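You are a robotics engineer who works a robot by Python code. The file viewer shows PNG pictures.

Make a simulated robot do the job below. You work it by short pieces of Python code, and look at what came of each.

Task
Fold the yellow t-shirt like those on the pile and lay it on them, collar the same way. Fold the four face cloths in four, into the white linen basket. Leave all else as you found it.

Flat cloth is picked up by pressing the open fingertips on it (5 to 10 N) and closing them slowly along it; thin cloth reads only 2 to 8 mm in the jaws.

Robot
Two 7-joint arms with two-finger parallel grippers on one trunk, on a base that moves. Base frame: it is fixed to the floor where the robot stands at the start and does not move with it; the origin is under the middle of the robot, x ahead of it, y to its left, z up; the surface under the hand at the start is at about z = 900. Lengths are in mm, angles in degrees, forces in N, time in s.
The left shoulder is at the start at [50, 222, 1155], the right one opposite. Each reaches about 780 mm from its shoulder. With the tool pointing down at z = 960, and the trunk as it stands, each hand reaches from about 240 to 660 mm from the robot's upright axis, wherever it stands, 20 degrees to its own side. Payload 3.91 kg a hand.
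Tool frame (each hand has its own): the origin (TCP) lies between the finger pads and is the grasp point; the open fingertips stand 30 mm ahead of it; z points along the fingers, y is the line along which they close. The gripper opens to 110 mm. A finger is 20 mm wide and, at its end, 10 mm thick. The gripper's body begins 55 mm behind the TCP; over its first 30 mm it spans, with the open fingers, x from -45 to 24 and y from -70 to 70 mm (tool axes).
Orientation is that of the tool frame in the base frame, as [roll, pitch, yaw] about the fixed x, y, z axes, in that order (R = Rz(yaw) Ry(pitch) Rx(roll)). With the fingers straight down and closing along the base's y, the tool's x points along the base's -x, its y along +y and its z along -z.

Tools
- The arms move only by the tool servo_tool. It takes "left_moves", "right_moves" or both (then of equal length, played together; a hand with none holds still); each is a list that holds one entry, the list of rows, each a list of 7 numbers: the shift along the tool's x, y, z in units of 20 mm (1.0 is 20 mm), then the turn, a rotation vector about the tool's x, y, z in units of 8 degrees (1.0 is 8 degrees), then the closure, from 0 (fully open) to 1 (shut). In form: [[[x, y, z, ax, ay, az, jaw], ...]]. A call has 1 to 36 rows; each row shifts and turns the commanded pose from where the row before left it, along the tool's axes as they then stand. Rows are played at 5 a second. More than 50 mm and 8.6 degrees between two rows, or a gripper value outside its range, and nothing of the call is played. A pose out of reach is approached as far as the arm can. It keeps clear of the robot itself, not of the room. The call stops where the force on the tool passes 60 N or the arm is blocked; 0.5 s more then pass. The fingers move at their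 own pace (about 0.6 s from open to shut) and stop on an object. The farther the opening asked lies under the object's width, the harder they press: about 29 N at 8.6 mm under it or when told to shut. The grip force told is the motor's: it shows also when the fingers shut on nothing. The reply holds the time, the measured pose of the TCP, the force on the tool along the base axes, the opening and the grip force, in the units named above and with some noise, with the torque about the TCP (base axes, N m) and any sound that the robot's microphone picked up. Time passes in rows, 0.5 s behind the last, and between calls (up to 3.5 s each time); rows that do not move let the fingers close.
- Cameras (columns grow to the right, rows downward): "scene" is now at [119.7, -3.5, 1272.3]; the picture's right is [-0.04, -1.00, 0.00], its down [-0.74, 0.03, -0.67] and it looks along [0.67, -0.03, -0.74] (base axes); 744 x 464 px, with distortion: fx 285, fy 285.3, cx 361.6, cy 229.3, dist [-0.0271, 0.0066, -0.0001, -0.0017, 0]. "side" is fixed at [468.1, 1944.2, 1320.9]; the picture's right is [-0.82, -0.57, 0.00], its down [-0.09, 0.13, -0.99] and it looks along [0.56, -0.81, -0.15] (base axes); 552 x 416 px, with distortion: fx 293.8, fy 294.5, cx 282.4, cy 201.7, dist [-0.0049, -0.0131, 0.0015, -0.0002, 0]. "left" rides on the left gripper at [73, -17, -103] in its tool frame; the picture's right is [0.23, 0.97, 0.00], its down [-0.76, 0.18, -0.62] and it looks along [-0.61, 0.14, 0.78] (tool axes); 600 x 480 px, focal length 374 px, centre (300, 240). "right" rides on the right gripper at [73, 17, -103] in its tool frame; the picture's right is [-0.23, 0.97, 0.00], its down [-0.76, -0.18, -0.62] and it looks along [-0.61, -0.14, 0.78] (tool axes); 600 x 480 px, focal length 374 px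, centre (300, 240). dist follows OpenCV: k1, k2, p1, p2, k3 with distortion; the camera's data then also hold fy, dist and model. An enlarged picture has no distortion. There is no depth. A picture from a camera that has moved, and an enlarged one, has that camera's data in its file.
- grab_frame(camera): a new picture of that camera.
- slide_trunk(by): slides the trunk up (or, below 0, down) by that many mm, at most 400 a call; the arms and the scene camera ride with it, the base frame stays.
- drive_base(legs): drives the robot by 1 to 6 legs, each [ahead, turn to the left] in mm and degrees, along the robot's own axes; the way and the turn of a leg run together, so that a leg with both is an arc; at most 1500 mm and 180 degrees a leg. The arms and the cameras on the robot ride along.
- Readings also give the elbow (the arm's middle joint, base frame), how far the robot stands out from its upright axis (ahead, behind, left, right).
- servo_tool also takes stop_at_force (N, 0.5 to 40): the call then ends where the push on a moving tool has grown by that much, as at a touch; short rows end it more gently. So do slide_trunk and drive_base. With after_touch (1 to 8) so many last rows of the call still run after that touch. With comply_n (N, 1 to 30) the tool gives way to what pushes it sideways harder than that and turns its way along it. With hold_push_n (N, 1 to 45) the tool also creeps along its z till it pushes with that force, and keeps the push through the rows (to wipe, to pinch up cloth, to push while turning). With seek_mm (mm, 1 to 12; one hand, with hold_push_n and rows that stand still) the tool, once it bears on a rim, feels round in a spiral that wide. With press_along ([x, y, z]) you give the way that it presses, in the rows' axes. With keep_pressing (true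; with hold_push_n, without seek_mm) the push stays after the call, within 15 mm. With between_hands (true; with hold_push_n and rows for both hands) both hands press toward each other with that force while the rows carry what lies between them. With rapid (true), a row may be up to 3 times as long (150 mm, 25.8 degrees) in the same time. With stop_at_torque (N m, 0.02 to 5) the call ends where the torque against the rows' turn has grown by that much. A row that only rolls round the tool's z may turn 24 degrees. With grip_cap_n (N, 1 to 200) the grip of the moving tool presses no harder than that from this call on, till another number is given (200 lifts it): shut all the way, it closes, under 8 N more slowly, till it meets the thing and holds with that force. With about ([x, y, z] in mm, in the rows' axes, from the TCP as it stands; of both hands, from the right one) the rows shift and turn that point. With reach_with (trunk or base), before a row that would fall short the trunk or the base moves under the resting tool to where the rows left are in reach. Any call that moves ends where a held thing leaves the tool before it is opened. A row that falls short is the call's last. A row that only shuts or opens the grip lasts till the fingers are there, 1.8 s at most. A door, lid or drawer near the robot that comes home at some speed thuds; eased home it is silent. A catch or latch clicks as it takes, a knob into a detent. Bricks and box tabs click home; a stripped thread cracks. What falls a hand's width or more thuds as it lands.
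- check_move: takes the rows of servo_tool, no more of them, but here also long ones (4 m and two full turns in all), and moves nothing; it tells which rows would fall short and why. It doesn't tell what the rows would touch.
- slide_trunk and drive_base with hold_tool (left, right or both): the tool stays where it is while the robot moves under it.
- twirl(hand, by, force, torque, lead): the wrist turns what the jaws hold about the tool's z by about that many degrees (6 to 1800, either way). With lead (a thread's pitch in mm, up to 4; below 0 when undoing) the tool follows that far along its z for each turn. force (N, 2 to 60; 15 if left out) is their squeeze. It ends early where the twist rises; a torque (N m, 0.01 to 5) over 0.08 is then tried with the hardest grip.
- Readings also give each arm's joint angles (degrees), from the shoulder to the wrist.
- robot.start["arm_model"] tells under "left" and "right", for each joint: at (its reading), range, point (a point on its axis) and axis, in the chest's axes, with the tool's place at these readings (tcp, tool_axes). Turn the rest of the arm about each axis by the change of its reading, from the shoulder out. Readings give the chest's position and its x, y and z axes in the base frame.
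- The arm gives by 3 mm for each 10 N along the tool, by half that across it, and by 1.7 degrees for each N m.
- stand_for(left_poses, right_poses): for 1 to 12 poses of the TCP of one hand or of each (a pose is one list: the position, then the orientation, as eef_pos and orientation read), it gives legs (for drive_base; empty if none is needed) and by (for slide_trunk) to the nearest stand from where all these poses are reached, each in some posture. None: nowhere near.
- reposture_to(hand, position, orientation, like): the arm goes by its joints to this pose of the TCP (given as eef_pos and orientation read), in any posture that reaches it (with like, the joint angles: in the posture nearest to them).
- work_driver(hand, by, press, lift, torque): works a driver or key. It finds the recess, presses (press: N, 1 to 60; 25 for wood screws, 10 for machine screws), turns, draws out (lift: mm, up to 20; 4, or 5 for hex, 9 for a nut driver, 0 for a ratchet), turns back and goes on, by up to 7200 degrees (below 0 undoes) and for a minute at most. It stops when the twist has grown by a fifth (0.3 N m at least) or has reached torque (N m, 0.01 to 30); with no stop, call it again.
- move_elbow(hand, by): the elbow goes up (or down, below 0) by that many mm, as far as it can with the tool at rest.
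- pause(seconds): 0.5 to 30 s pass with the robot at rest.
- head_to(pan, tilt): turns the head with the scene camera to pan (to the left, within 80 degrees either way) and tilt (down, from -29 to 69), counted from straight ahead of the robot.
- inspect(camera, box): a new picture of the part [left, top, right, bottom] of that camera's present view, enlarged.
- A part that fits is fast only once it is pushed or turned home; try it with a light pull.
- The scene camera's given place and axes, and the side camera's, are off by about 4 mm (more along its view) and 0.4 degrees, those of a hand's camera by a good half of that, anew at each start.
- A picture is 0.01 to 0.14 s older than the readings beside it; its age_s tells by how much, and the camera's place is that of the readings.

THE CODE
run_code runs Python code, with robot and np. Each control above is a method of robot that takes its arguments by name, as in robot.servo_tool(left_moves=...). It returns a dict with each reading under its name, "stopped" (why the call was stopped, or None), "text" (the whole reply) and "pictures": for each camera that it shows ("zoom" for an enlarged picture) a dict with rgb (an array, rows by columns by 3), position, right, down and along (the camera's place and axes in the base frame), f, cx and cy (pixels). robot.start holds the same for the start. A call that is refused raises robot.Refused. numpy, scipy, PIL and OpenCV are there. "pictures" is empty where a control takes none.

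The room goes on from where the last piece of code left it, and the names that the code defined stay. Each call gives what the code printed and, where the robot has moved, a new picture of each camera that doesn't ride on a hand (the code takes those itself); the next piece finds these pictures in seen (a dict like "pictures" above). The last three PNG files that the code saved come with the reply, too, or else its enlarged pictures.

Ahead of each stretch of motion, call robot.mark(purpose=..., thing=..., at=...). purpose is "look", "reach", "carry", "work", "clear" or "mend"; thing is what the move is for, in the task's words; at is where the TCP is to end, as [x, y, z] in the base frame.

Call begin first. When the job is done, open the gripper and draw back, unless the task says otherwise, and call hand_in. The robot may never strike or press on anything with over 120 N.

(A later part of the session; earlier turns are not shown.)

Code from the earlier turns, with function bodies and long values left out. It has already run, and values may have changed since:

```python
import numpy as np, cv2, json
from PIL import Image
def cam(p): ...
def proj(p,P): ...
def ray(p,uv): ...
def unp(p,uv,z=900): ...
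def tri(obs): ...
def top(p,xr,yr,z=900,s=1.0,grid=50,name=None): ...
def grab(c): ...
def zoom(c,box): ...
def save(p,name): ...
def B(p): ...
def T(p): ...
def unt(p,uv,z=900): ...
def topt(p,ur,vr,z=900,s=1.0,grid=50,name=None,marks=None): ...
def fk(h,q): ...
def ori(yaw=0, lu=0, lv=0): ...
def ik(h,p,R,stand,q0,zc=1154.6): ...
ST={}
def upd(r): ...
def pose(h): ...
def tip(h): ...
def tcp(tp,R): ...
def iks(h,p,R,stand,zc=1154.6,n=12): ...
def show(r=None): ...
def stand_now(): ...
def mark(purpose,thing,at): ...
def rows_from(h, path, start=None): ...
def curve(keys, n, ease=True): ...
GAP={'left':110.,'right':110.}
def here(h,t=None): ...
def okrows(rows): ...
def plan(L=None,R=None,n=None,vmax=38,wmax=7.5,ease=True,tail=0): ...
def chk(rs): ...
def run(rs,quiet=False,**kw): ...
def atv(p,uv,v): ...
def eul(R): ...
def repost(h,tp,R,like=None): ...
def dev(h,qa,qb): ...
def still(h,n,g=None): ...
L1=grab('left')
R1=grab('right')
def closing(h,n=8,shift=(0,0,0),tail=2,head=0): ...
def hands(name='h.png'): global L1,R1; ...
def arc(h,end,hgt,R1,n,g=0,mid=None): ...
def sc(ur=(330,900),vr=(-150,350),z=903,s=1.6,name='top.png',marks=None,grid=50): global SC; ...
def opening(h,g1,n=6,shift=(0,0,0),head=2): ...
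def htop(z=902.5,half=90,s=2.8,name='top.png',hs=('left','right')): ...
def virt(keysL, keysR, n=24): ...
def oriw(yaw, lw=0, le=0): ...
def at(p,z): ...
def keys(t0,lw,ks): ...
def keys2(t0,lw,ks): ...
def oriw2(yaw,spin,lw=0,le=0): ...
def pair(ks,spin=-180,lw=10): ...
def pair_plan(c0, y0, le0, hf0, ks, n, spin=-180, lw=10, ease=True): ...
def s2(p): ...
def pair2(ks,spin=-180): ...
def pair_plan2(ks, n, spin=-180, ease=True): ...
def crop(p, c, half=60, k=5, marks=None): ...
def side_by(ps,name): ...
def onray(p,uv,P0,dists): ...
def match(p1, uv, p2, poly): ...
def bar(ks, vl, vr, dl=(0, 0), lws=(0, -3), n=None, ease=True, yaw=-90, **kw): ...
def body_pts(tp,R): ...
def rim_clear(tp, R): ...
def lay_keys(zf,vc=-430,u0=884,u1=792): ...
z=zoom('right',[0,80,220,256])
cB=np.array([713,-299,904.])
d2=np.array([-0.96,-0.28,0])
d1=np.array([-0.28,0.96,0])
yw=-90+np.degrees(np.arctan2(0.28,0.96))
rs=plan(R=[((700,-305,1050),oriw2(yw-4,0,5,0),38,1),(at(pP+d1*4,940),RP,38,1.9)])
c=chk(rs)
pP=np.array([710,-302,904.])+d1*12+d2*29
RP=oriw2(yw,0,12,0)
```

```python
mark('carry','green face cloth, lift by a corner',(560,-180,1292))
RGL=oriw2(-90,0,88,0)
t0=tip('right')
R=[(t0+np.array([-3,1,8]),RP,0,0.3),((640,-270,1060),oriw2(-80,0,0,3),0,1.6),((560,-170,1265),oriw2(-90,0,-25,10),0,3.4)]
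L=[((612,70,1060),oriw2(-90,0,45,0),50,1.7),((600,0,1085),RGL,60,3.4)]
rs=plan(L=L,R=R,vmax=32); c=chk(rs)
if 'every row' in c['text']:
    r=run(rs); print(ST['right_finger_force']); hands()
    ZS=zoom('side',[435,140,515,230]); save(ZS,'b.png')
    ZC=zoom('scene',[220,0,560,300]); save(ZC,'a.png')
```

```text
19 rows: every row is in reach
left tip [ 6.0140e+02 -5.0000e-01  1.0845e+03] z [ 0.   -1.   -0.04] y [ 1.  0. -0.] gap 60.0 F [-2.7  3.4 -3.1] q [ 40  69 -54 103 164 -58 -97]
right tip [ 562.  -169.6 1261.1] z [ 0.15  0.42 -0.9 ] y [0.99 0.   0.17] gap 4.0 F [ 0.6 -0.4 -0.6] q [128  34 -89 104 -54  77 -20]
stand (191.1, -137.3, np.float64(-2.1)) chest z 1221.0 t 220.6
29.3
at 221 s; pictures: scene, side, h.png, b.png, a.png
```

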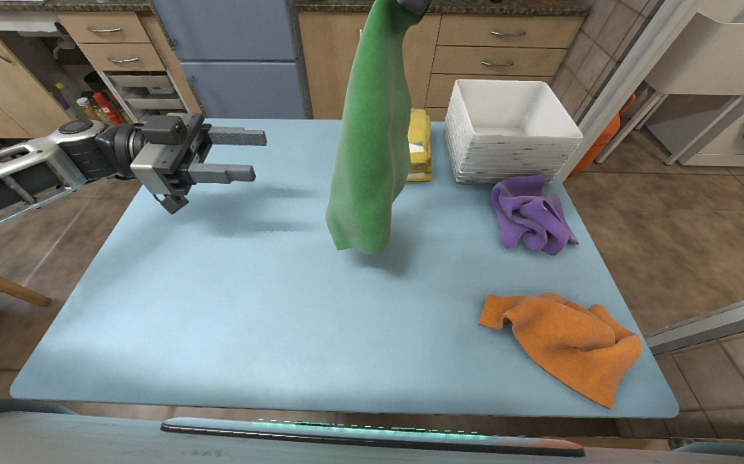

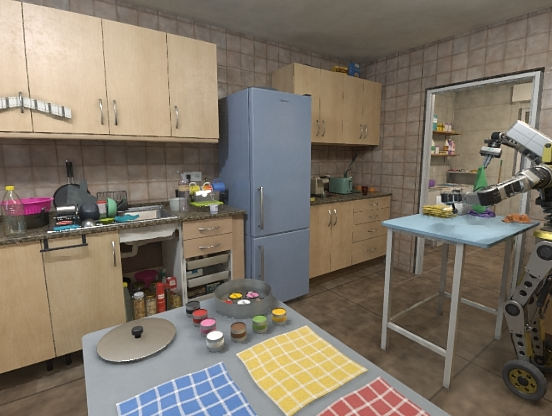

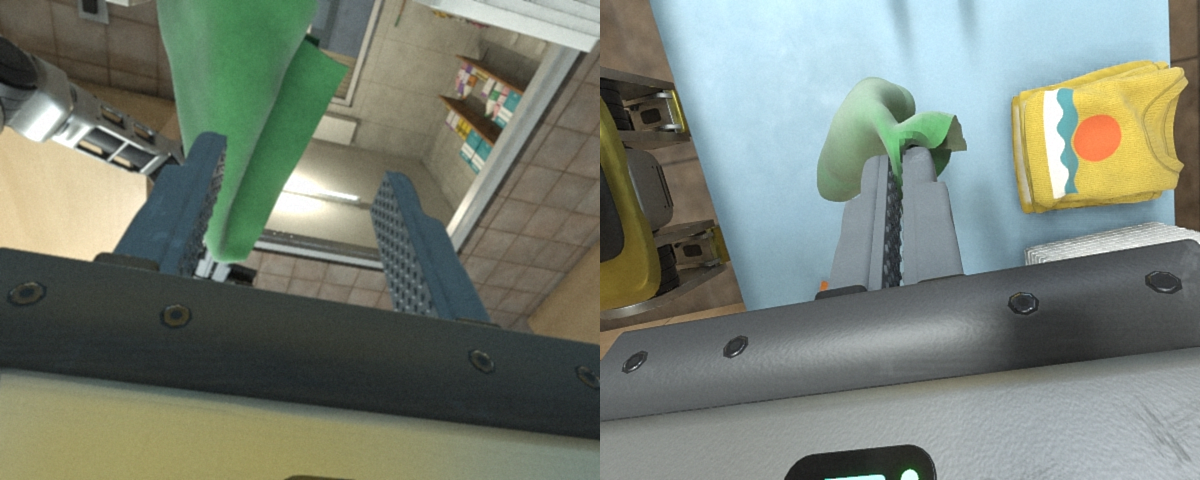

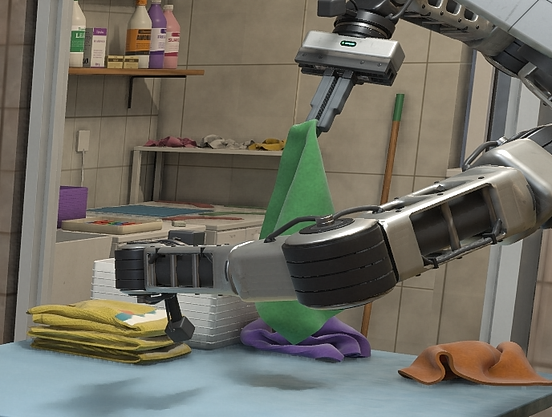

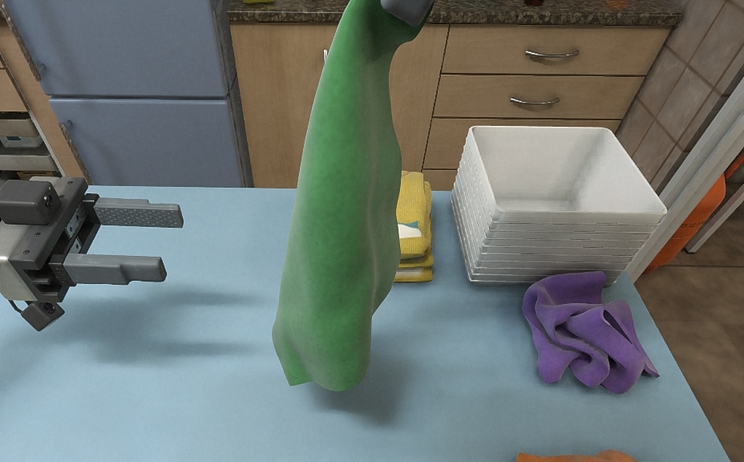

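```python
ZL=zoom('left',[140,0,440,280]); save(ZL,'a.png')
ZR=zoom('right',[200,60,400,220]); save(ZR,'b.png')
z=zoom('side',[465,160,501,196]); save(z,'c.png')
```

```text
at 225 s; pictures: a.png, b.png, c.png
```

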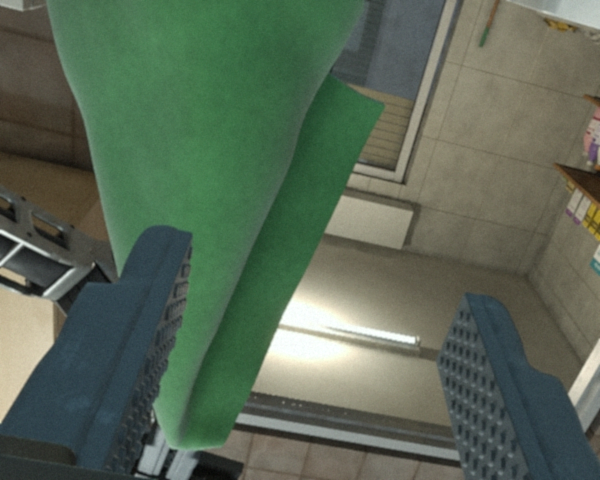

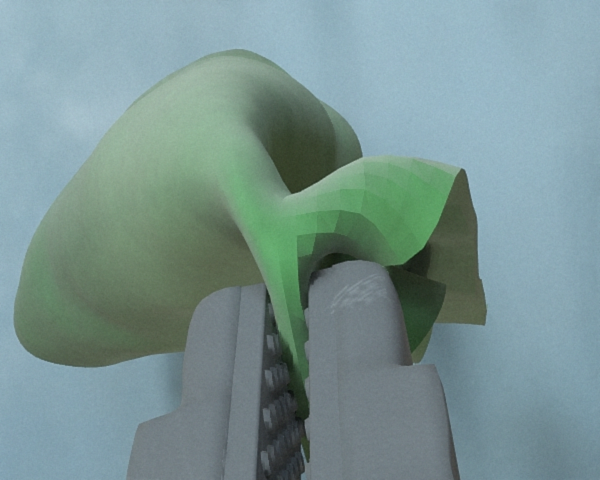

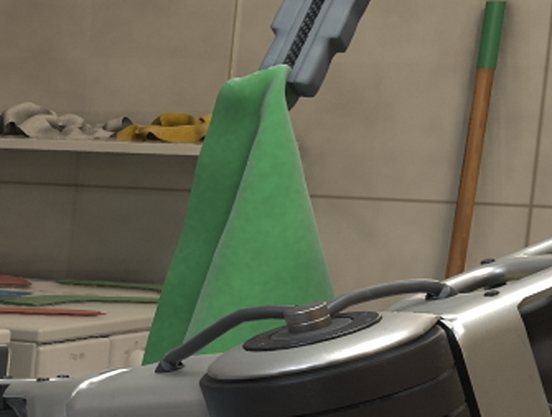

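```python
for a,b in [((384,104),(485,323)),((384,104),(480,278)),((226,443),(462,170))]:
    X,er=tri([(ZL,a),(ZR,b)]); print(T(X),er,np.linalg.norm(T(X)-tip('right')))
for uv in [(384,104),(358,160),(325,228),(285,310)]:
    print(uv,match(ZL,uv,ZR,[(462,170),(476,215),(480,278),(485,323)]))
print(match(ZL,(335,76),ZR,[(485,323),(400,322)]))
print(onray(ZL,(384,104),tip('right'),[205,215,225]))
```

```text
[ 630.3 -184.  1067.9] [0.6, 0.6] 205.42271052636787
[ 629.9 -170.7 1066.2] [1.0, 1.0] 206.39193298188752
[ 589.  -149.3 1254. ] [0.2, 0.2] 34.51811118818638
(384, 104) (0.0, array([ 630.2, -178.6, 1067.2]), array([483., 305.]))
(358, 160) (0.0, array([ 624.7, -174.5, 1092.4]), array([482., 296.]))
(325, 228) (0.0, array([ 617.1, -171.9, 1126.6]), array([482., 292.]))
(285, 310) (0.0, array([ 606.7, -168.8, 1173.5]), array([481., 287.]))
(0.0, array([ 605.9, -179. , 1061.3]), array([403., 322.]))
[None, array([ 641., -252., 1079.]), array([ 645., -280., 1083.])]
at 225 s; pictures: none, as the robot has not moved
```

```python
mark('reach','green face cloth, second corner',(585,-100,1085))
RGL=oriw2(-90,0,75,0)
for lw,le in ((-10,22),(0,25),(8,25)):
    rs=plan(L=[((592,-25,1092),RGL,60)],R=[((565,-175,1265),oriw2(-12,0,lw,le),0)],wmax=8); print(lw,le,end=' '); c=chk(rs)
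    if 'every row' in c['text']: break
if 'every row' in c['text']:
    r=run(rs); hands()
    ZC=zoom('scene',[220,20,500,260]); save(ZC,'a.png')
    ZL=zoom('left',[140,0,440,280]); save(ZL,'b.png')
```

```text
-10 22 12 rows: every row is in reach
left tip [ 590.9  -25.  1092. ] z [-0.   -0.97 -0.26] y [ 1. -0. -0.] gap 60.0 F [-2.8  1.8 -3. ] q [ 42  68 -46 111 143 -55 -74]
right tip [ 564.7 -175.2 1265.1] z [-0.09  0.4  -0.91] y [0.2  0.9  0.38] gap 4.0 F [ 0.8  0.5 -0.6] q [115  29 -75  91 -52  94 -98]
stand (191.1, -137.3, np.float64(-2.1)) chest z 1220.9 t 227.9
at 228 s; pictures: scene, side, h.png, a.png, b.png
```

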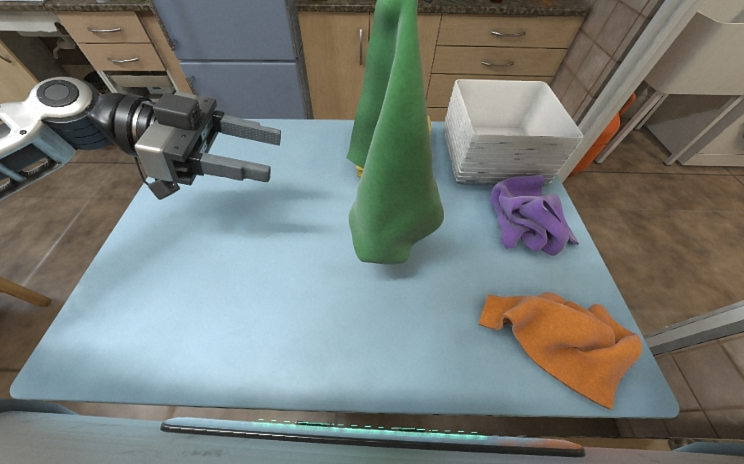

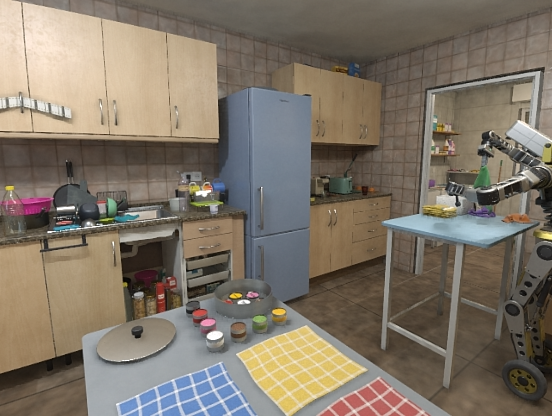

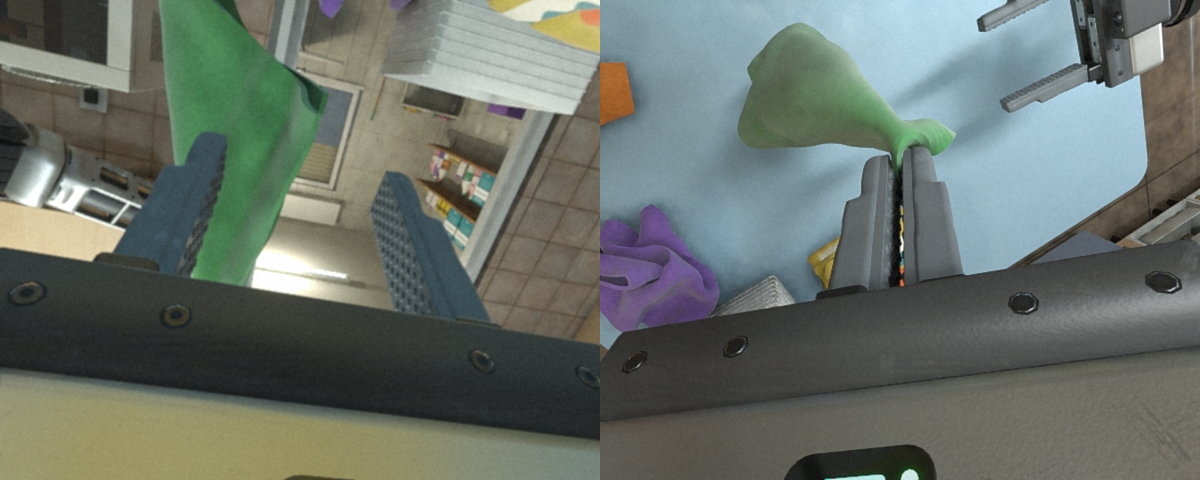

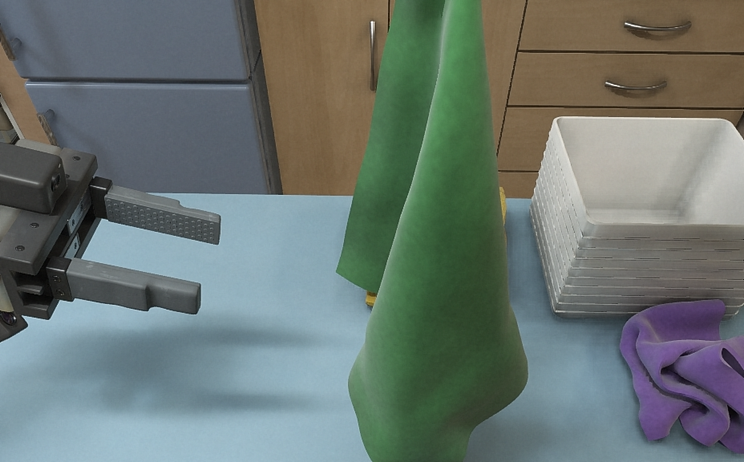

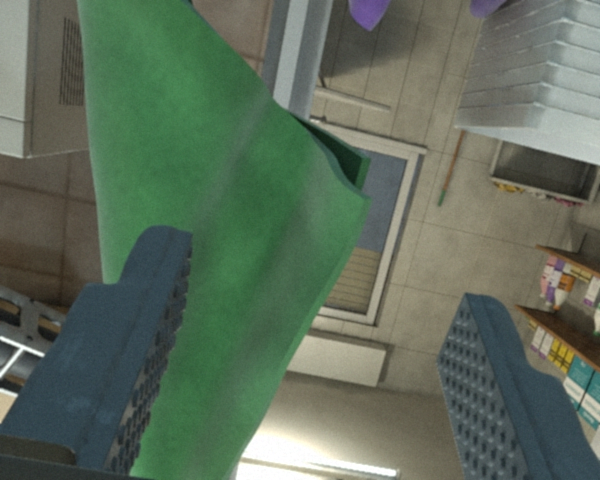

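```python
X,er=tri([(ZC,(337,271)),(ZL,(366,198))]); print(T(X),er)
X,er=tri([(ZC,(337,271)),(ZL,(368,158))]); print('alt',T(X),er)
for uv in [(344,240),(352,195)]:
    print(uv,match(ZC,uv,ZL,[(366,198),(345,255),(290,362),(245,455)]))
print('bottom edge',match(ZC,(376,294),ZL,[(362,198),(330,160),(275,100)]))
print('other corner',onray(ZL,(368,158),tip('right'),[190,200,210]))
```

```text
[ 609.7 -106.  1071.7] [1.4, 1.4]
alt [ 610.8 -105.9 1063.5] [7.0, 7.0]
(344, 240) (0.1, array([ 604.2, -112.5, 1104.3]), array([329., 286.]))
(352, 195) (0.1, array([ 595.8, -119.4, 1143.1]), array([285., 371.]))
bottom edge (0.0, array([ 597.6, -133.9, 1063.2]), array([333., 163.]))
other corner [None, None, None]
at 228 s; pictures: none, as the robot has not moved
```

```python
rs=plan(L=[((602,-85,1089),RGL,48,1),((602,-133,1077),RGL,42,1.9)],n=6); 
rs['left']+=[[0,0,0,0,0,0,j] for j in (0.78,0.92,1,1)]
c=chk(rs); r=run(rs); print(ST['left_finger_force']); hands('h0.png')
if ST['left_finger_gap']>1.5:
    mark('work','green face cloth, spread it',(590,-208,1195))
    rs=plan(L=[((590,3,1165),oriw2(-90,0,0,0),0)],R=[((590,-208,1160),oriw2(-90,0,0,0),0)],wmax=7.5); c=chk(rs)
    if 'every row' in c['text']:
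        r=run(rs); hands()
        ZC=zoom('scene',[170,30,490,290]); save(ZC,'a.png')
```

```text
10 rows: every row is in reach
left tip [ 602.7 -133.  1076.9] z [ 0.   -0.97 -0.26] y [1. 0. 0.] gap 3.0 F [-3.   1.8 -2.7] q [ 50  52 -57 112 125 -42 -60]
right tip [ 564.8 -174.9 1264.9] z [-0.1   0.4  -0.91] y [0.19 0.9  0.38] gap 4.0 F [ 1.7  0.8 -0.4] q [114  29 -75  91 -52  94 -98]
stand (191.1, -137.3, np.float64(-2.1)) chest z 1220.7 t 232.4
19.6
14 rows: every row is in reach
left tip [ 590.4    3.2 1166.1] z [-0.    0.01 -1.  ] y [ 1.  0. -0.] gap 3.0 F [-0.5  0.7  0.4] q [ 108   41  -80  106  110 -107  -19]
right tip [ 591.  -208.3 1159.8] z [ 0. -0. -1.] y [ 1.   -0.01  0.  ] gap 4.0 F [1.5 0.2 0.5] q [ 123   23 -101   97  -60   90  -21]
stand (191.1, -137.3, np.float64(-2.1)) chest z 1220.4 t 235.7
at 236 s; pictures: scene, side, h0.png, h.png, a.png
```

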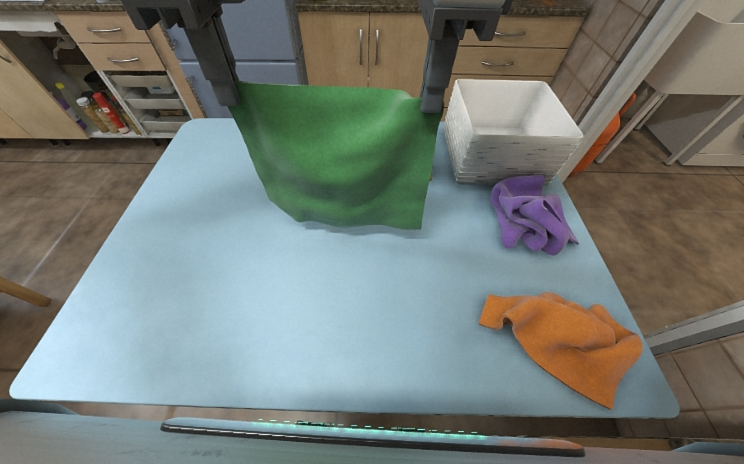

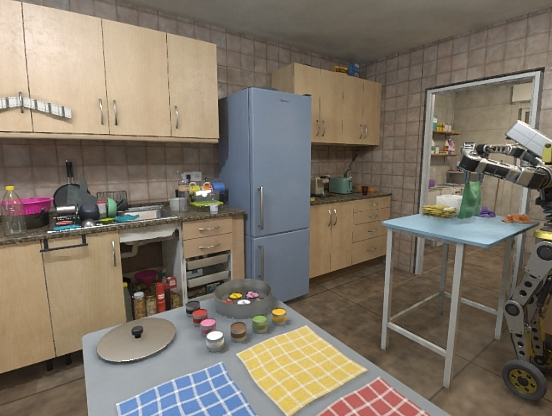

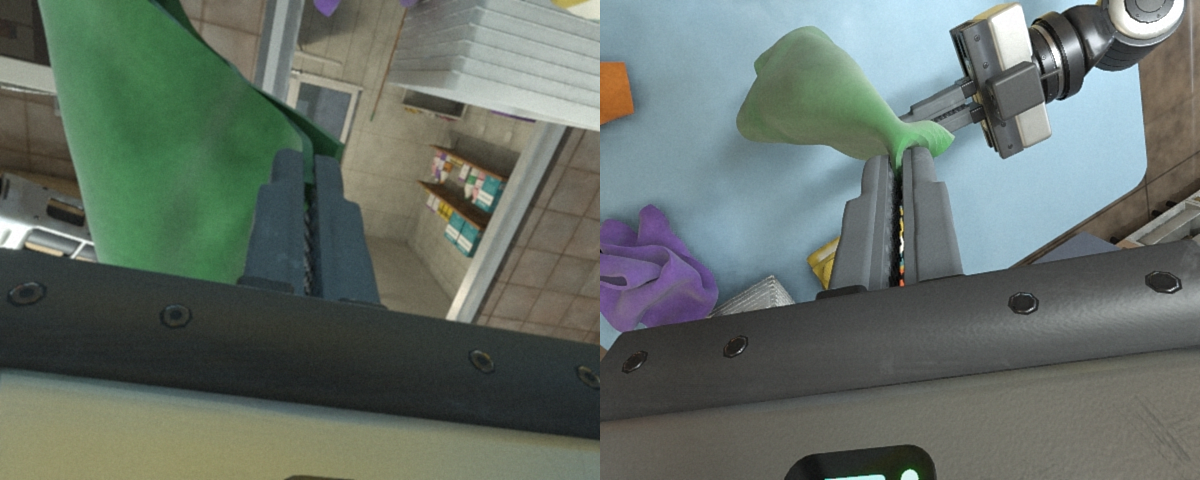

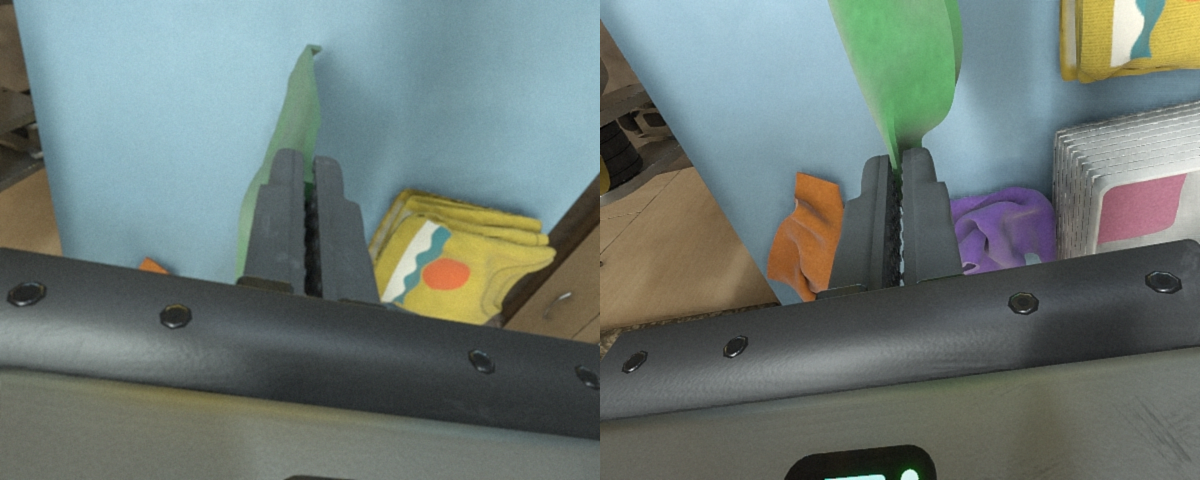

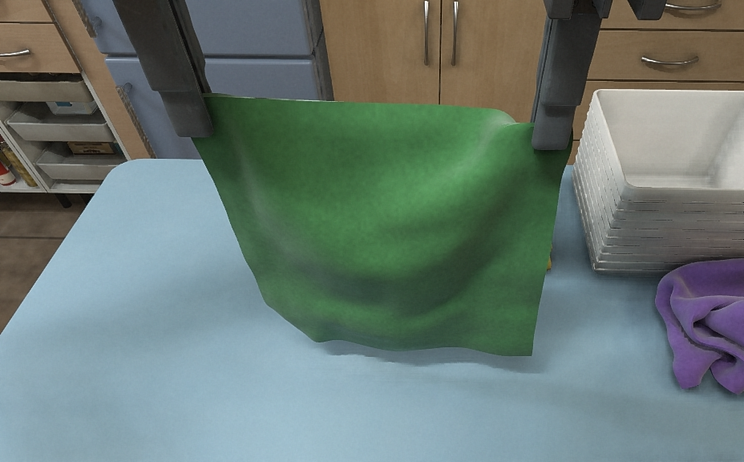

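```python
mark('work','green face cloth, lay down and fold in half',(580,-210,950))
rs=bar([(630,1126,10,0,1.5),(612,1100,14,0,2.2),(574,1076,16,0,3.2),(532,1038,12,0,4.4),(507,1001,3,0,5.4)],4,-210,dl=(0,6),lws=(0,0),n=19); c=chk(rs)
if 'every row' in c['text']:
    r=run(rs); hands()
    ZS=zoom('side',[445,170,515,240]); save(ZS,'b.png')
    a=topt(L1,(470,680),(-250,50),z=904,s=2,grid=25); b=topt(R1,(470,680),(-250,50),z=904,s=2,grid=25)
    Image.fromarray(np.hstack([a,b])).save('top.png')
```

```text
19 rows: every row is in reach
left tip [ 506.4    3.7 1006.4] z [ 0.05 -0.   -1.  ] y [1.   0.   0.05] gap 2.8 F [-0.7  0.1 -0.3] q [ 94  50 -93 136  89 -88  -2]
right tip [ 507.1 -210.7 1001.6] z [ 0.05 -0.   -1.  ] y [1.   0.01 0.05] gap 3.8 F [1.6 0.8 0.8] q [ 114   25 -113  126  -82   68    3]
stand (191.1, -137.3, np.float64(-2.1)) chest z 1220.5 t 240.4
at 240 s; pictures: scene, side, h.png, b.png, top.png
```

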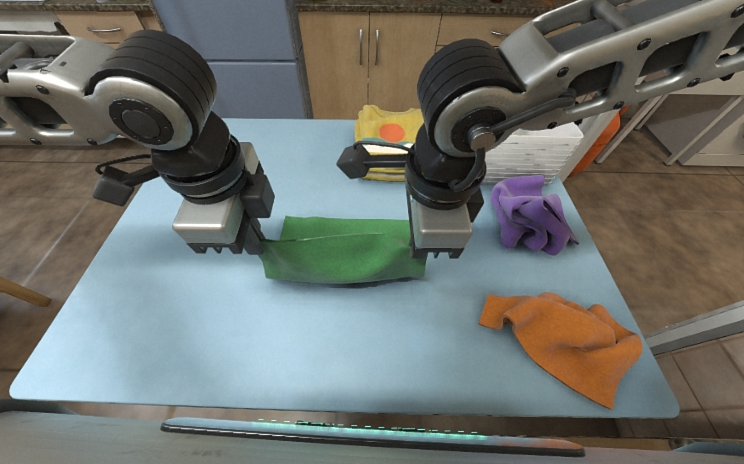

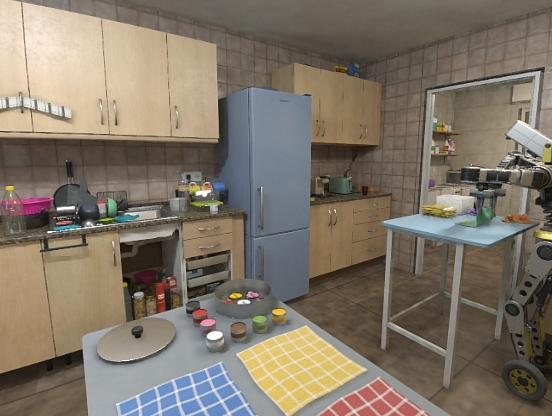

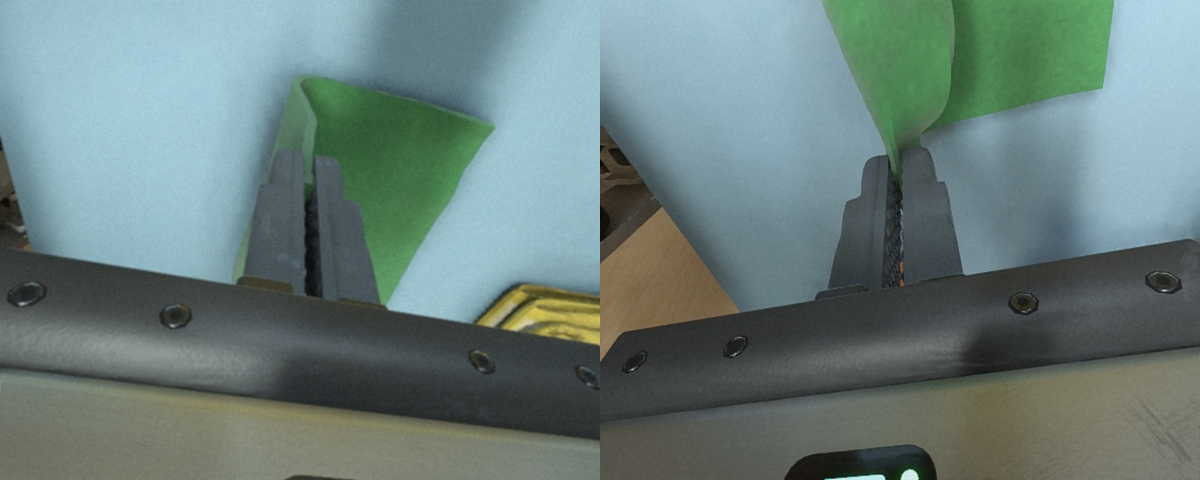

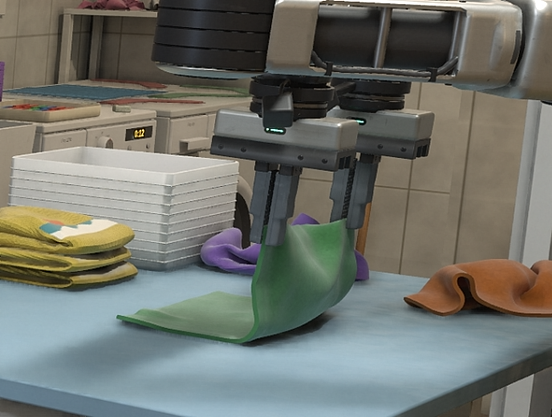

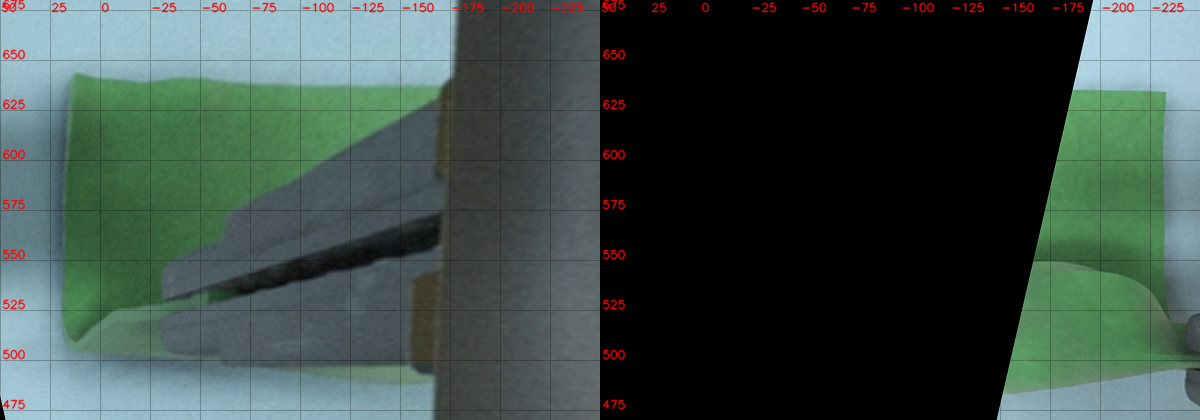

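```python
L=[((548,3,986),oriw2(-90,0,0,-8),0,1),((589,2,950),oriw2(-90,0,0,-20),0,2),((608,1,921),oriw2(-90,0,0,-27),0,2.7)]
R=[((545,-212,980),oriw2(-90,0,0,-8),0,1),((580,-215,946),oriw2(-90,0,0,-20),0,2),((590,-216,920),oriw2(-90,0,0,-27),0,2.7)]
rs=plan(L=L,R=R,n=11); c=chk(rs)
if 'every row' in c['text']:
    r=run(rs); hands()
    ZS=zoom('side',[450,190,510,240]); save(ZS,'b.png')
    sc(ur=(460,720),vr=(-300,90),z=908,s=2.4,grid=25)
```

```text
11 rows: every row is in reach
left tip [607.8   1.3 920.6] z [-0.45  0.   -0.89] y [ 0.89 -0.   -0.45] gap 2.8 F [-1.1  0.6  0.1] q [ 81  31 -96  80 105 -95 -40]
right tip [ 589.4 -215.3  919.3] z [-0.45  0.   -0.89] y [ 0.89 -0.   -0.45] gap 3.8 F [ 0.3 -0.1 -0.2] q [  91   15 -113   75  -60   84  -39]
stand (191.1, -137.3, np.float64(-2.1)) chest z 1221.1 t 243.1
at 243 s; pictures: scene, side, h.png, b.png, top.png
```

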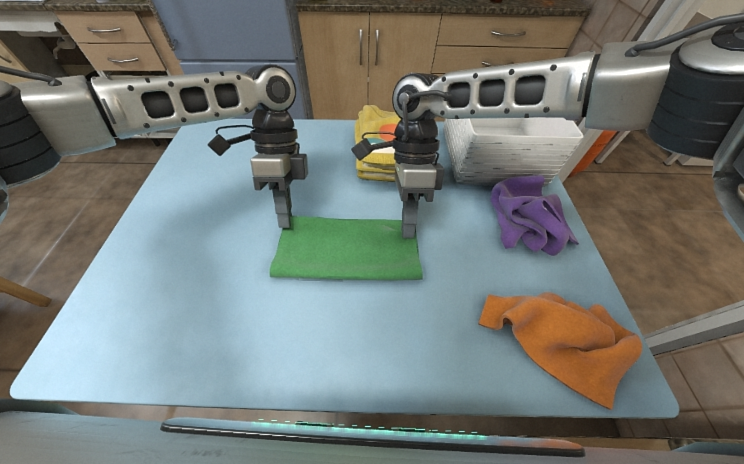

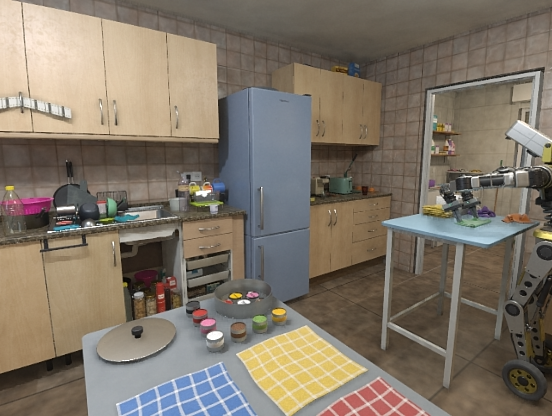

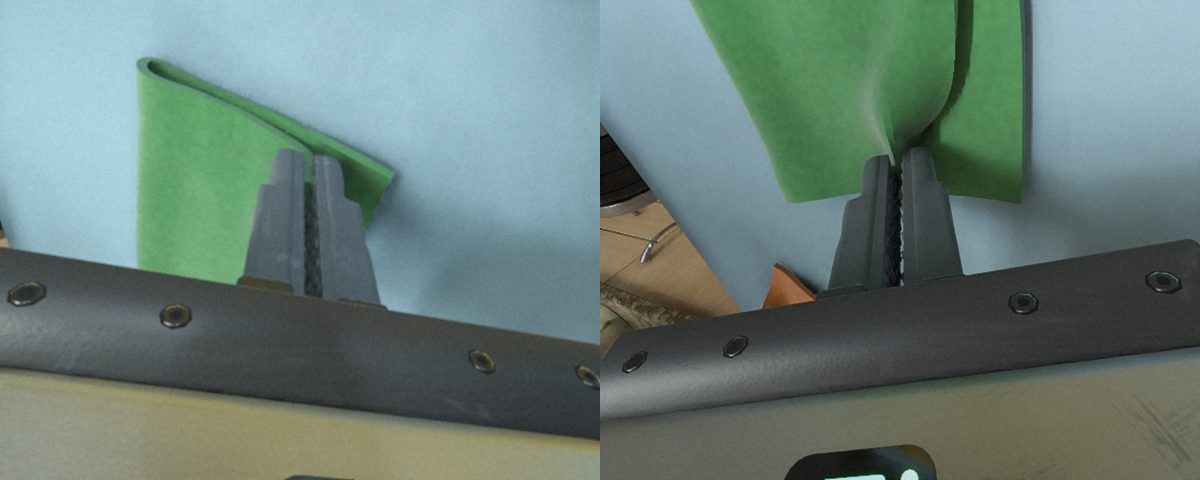

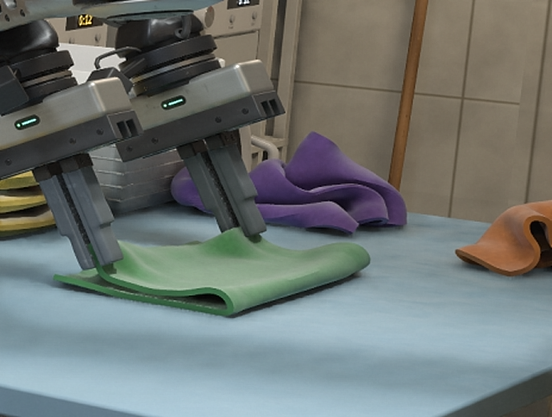

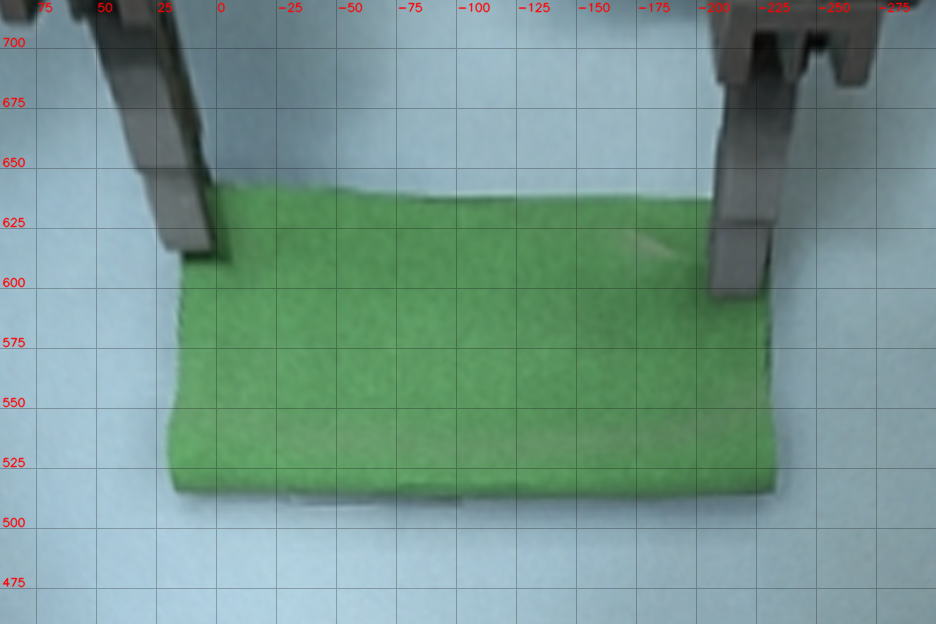

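```python
mark('clear','green face cloth',(600,-160,1010))
L=[((613,1,920),oriw2(-90,0,0,-27),0,0.6),((628,1,926),oriw2(-90,0,0,-18),32,1.6),((640,8,955),oriw2(-90,0,0,-10),40,2.4),((610,70,1015),oriw2(-90,0,0,0),40,4)]
R=[((598,-216,920),oriw2(-90,0,0,-27),0,0.6),((614,-216,926),oriw2(-90,0,0,-18),34,1.6),((626,-212,955),oriw2(-87,0,0,-8),42,2.4),((598,-170,985),oriw2(-60,0,0,0),60,4)]
rs=plan(L=L,R=R,n=12,ease=False); c=chk(rs)
if 'every row' in c['text']:
    r=run(rs); hands()
    ZS=zoom('side',[450,190,510,240]); save(ZS,'b.png')
    sc(ur=(460,720),vr=(-300,90),z=908,s=2.4,grid=25)
```

```text
12 rows: every row is in reach
left tip [ 610.4   69.2 1015.3] z [-0.01 -0.   -1.  ] y [ 1.   -0.   -0.01] gap 39.8 F [-0.6  1.6  0.1] q [ 95  55 -93 112  93 -90 -31]
right tip [ 598.8 -170.2  985.8] z [ 0.  0. -1.] y [0.87 0.5  0.  ] gap 59.8 F [ 0.2 -0.2 -0.1] q [ 105   16 -110   99  -78   72  -44]
stand (191.1, -137.3, np.float64(-2.1)) chest z 1222.6 t 245.9
at 246 s; pictures: scene, side, h.png, b.png, top.png
```

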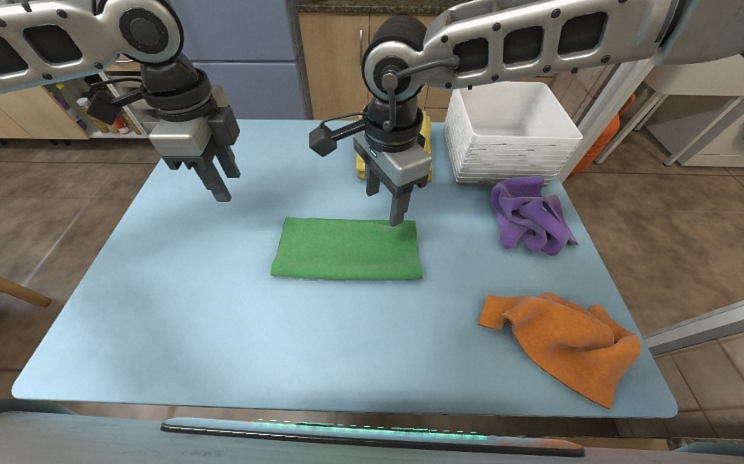

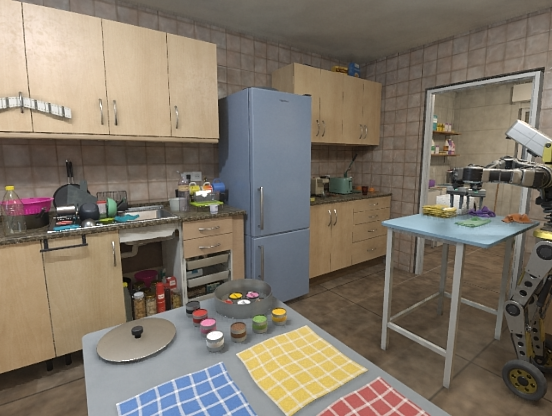

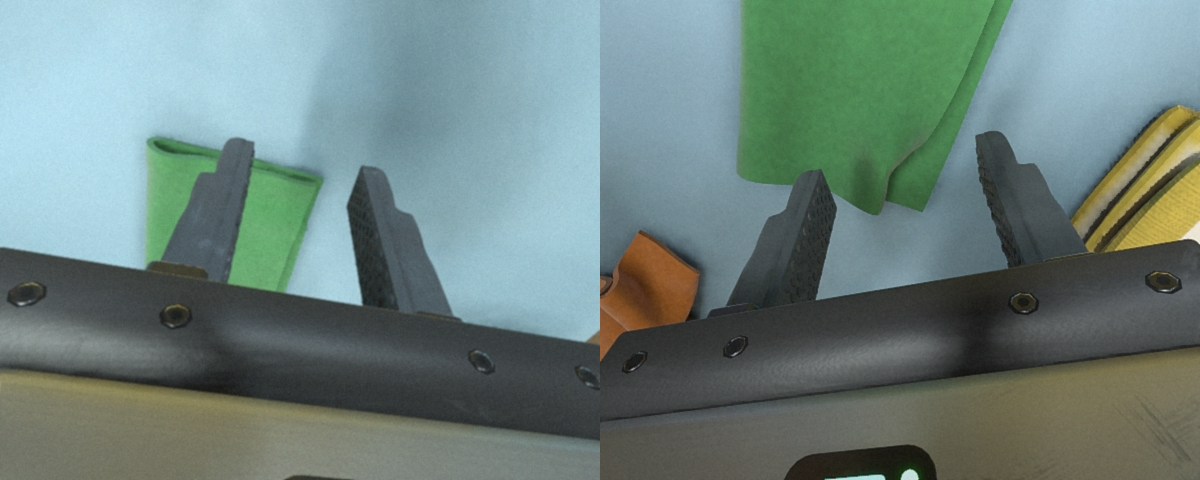

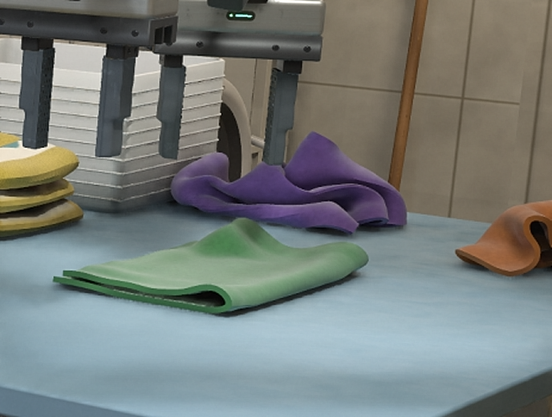

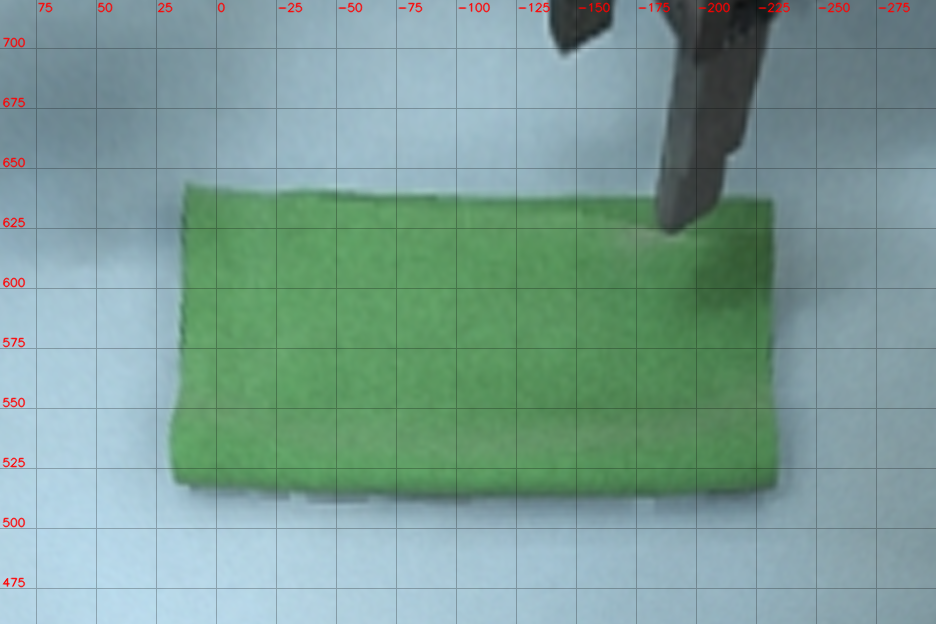

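```python
pm=np.array([572,-108.5,908.]); RM=oriw2(-180.7,0,0,0)
mark('reach','green face cloth, middle of the strip',at(pm,938))
rs=plan(R=[(at(pm+np.array([10,-30,0]),985),oriw2(-120,0,0,0),66,0.55),(at(pm+np.array([2,-6,0]),958),oriw2(-168,0,0,0),70,1),(at(pm,913),RM,70,1.3)],wmax=8.5,ease=False); c=chk(rs)
if 'every row' in c['text']:
    r=run(rs,quiet=True)
    mark('work','green face cloth, second fold',at(pm,938))
    r=run({'right':closing('right',10,head=4,tail=3)},hold_push_n=10); print(ST['right_finger_force'])
    hands(); ZC=zoom('scene',[240,170,460,310]); save(ZC,'a.png')
```

```text
17 rows: every row is in reach
left tip [ 610.    69.4 1015.8] z [-0.01 -0.   -1.  ] y [ 1.    0.   -0.01] gap 39.8 F [-1.4  0.5  0. ] q [ 95  55 -93 112  93 -90 -31]
right tip [ 572.  -108.3  906.1] z [-0. -0. -1.] y [-0.02 -1.    0.  ] gap 10.5 F [-1.8 -0.1 10.2] q [ 104   -2 -124   93  -74   56   84]
stand (191.1, -137.3, np.float64(-2.1)) chest z 1221.8 t 253.5
27.1
at 254 s; pictures: scene, side, h.png, a.png
```

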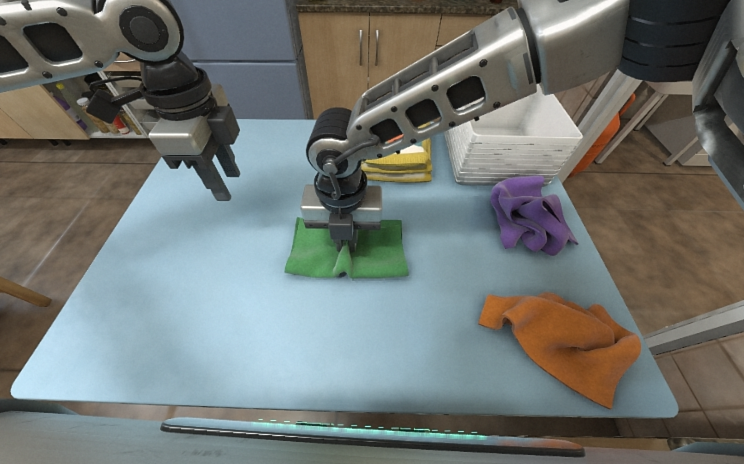

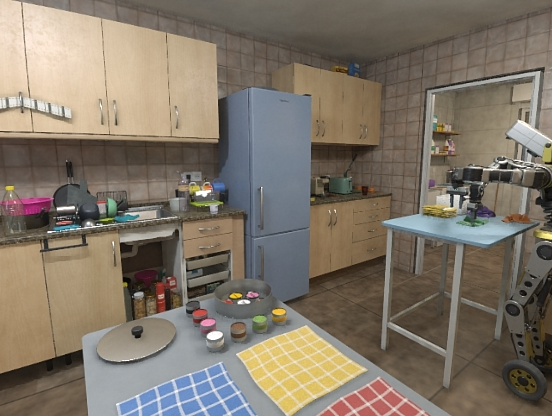

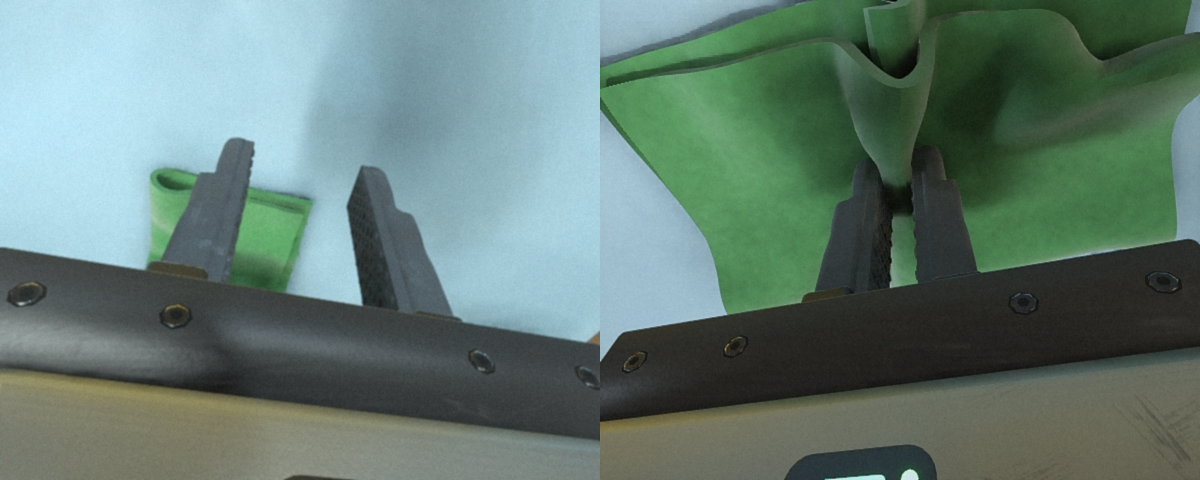

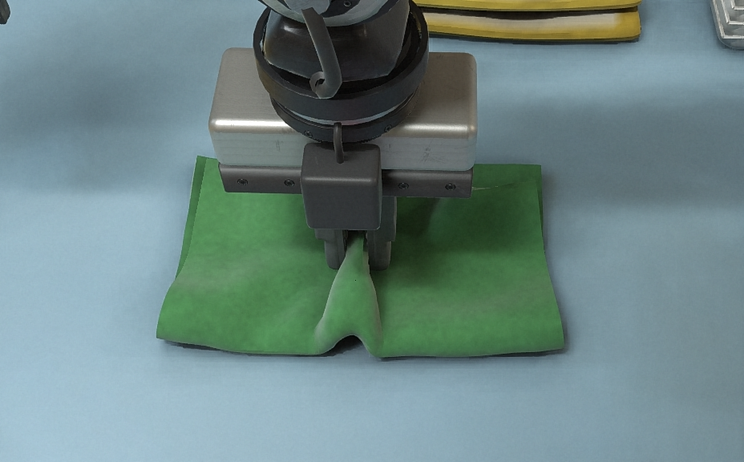

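```python
mark('carry','green face cloth, into the white linen basket',(810,-428,990))
rs=plan(R=[((573,-110,965),RM,0,0.6),((610,-160,1080),oriw2(-160,0,0,0),0,1.5),((725,-290,1160),oriw2(-120,0,0,12),0,2.5),((845,-420,1150),oriw2(-92,0,0,30),0,3.5),((868,-428,1095),oriw2(-90,0,0,36),0,4)],vmax=38,wmax=8); c=chk(rs)
if 'every row' in c['text']:
    r=run(rs); hands(); ZS=zoom('side',[415,165,485,235]); save(ZS,'b.png'); ZC=zoom('scene',[430,30,620,190]); save(ZC,'a.png')
```

```text
28 rows: every row is in reach
left tip [ 610.5   69.3 1015.6] z [-0.01 -0.   -1.  ] y [ 1.    0.   -0.01] gap 39.8 F [-1.8 -0.6  0.5] q [ 95  55 -93 112  93 -90 -31]
right tip [ 868.6 -427.9 1090.9] z [ 0.59 -0.   -0.81] y [0.81 0.   0.59] gap 10.0 F [-1.5  1.1  0.7] q [ 106   36 -111   66  -92   54  -59]
stand (191.1, -137.3, np.float64(-2.1)) chest z 1221.7 t 259.6
at 260 s; pictures: scene, side, h.png, b.png, a.png
```

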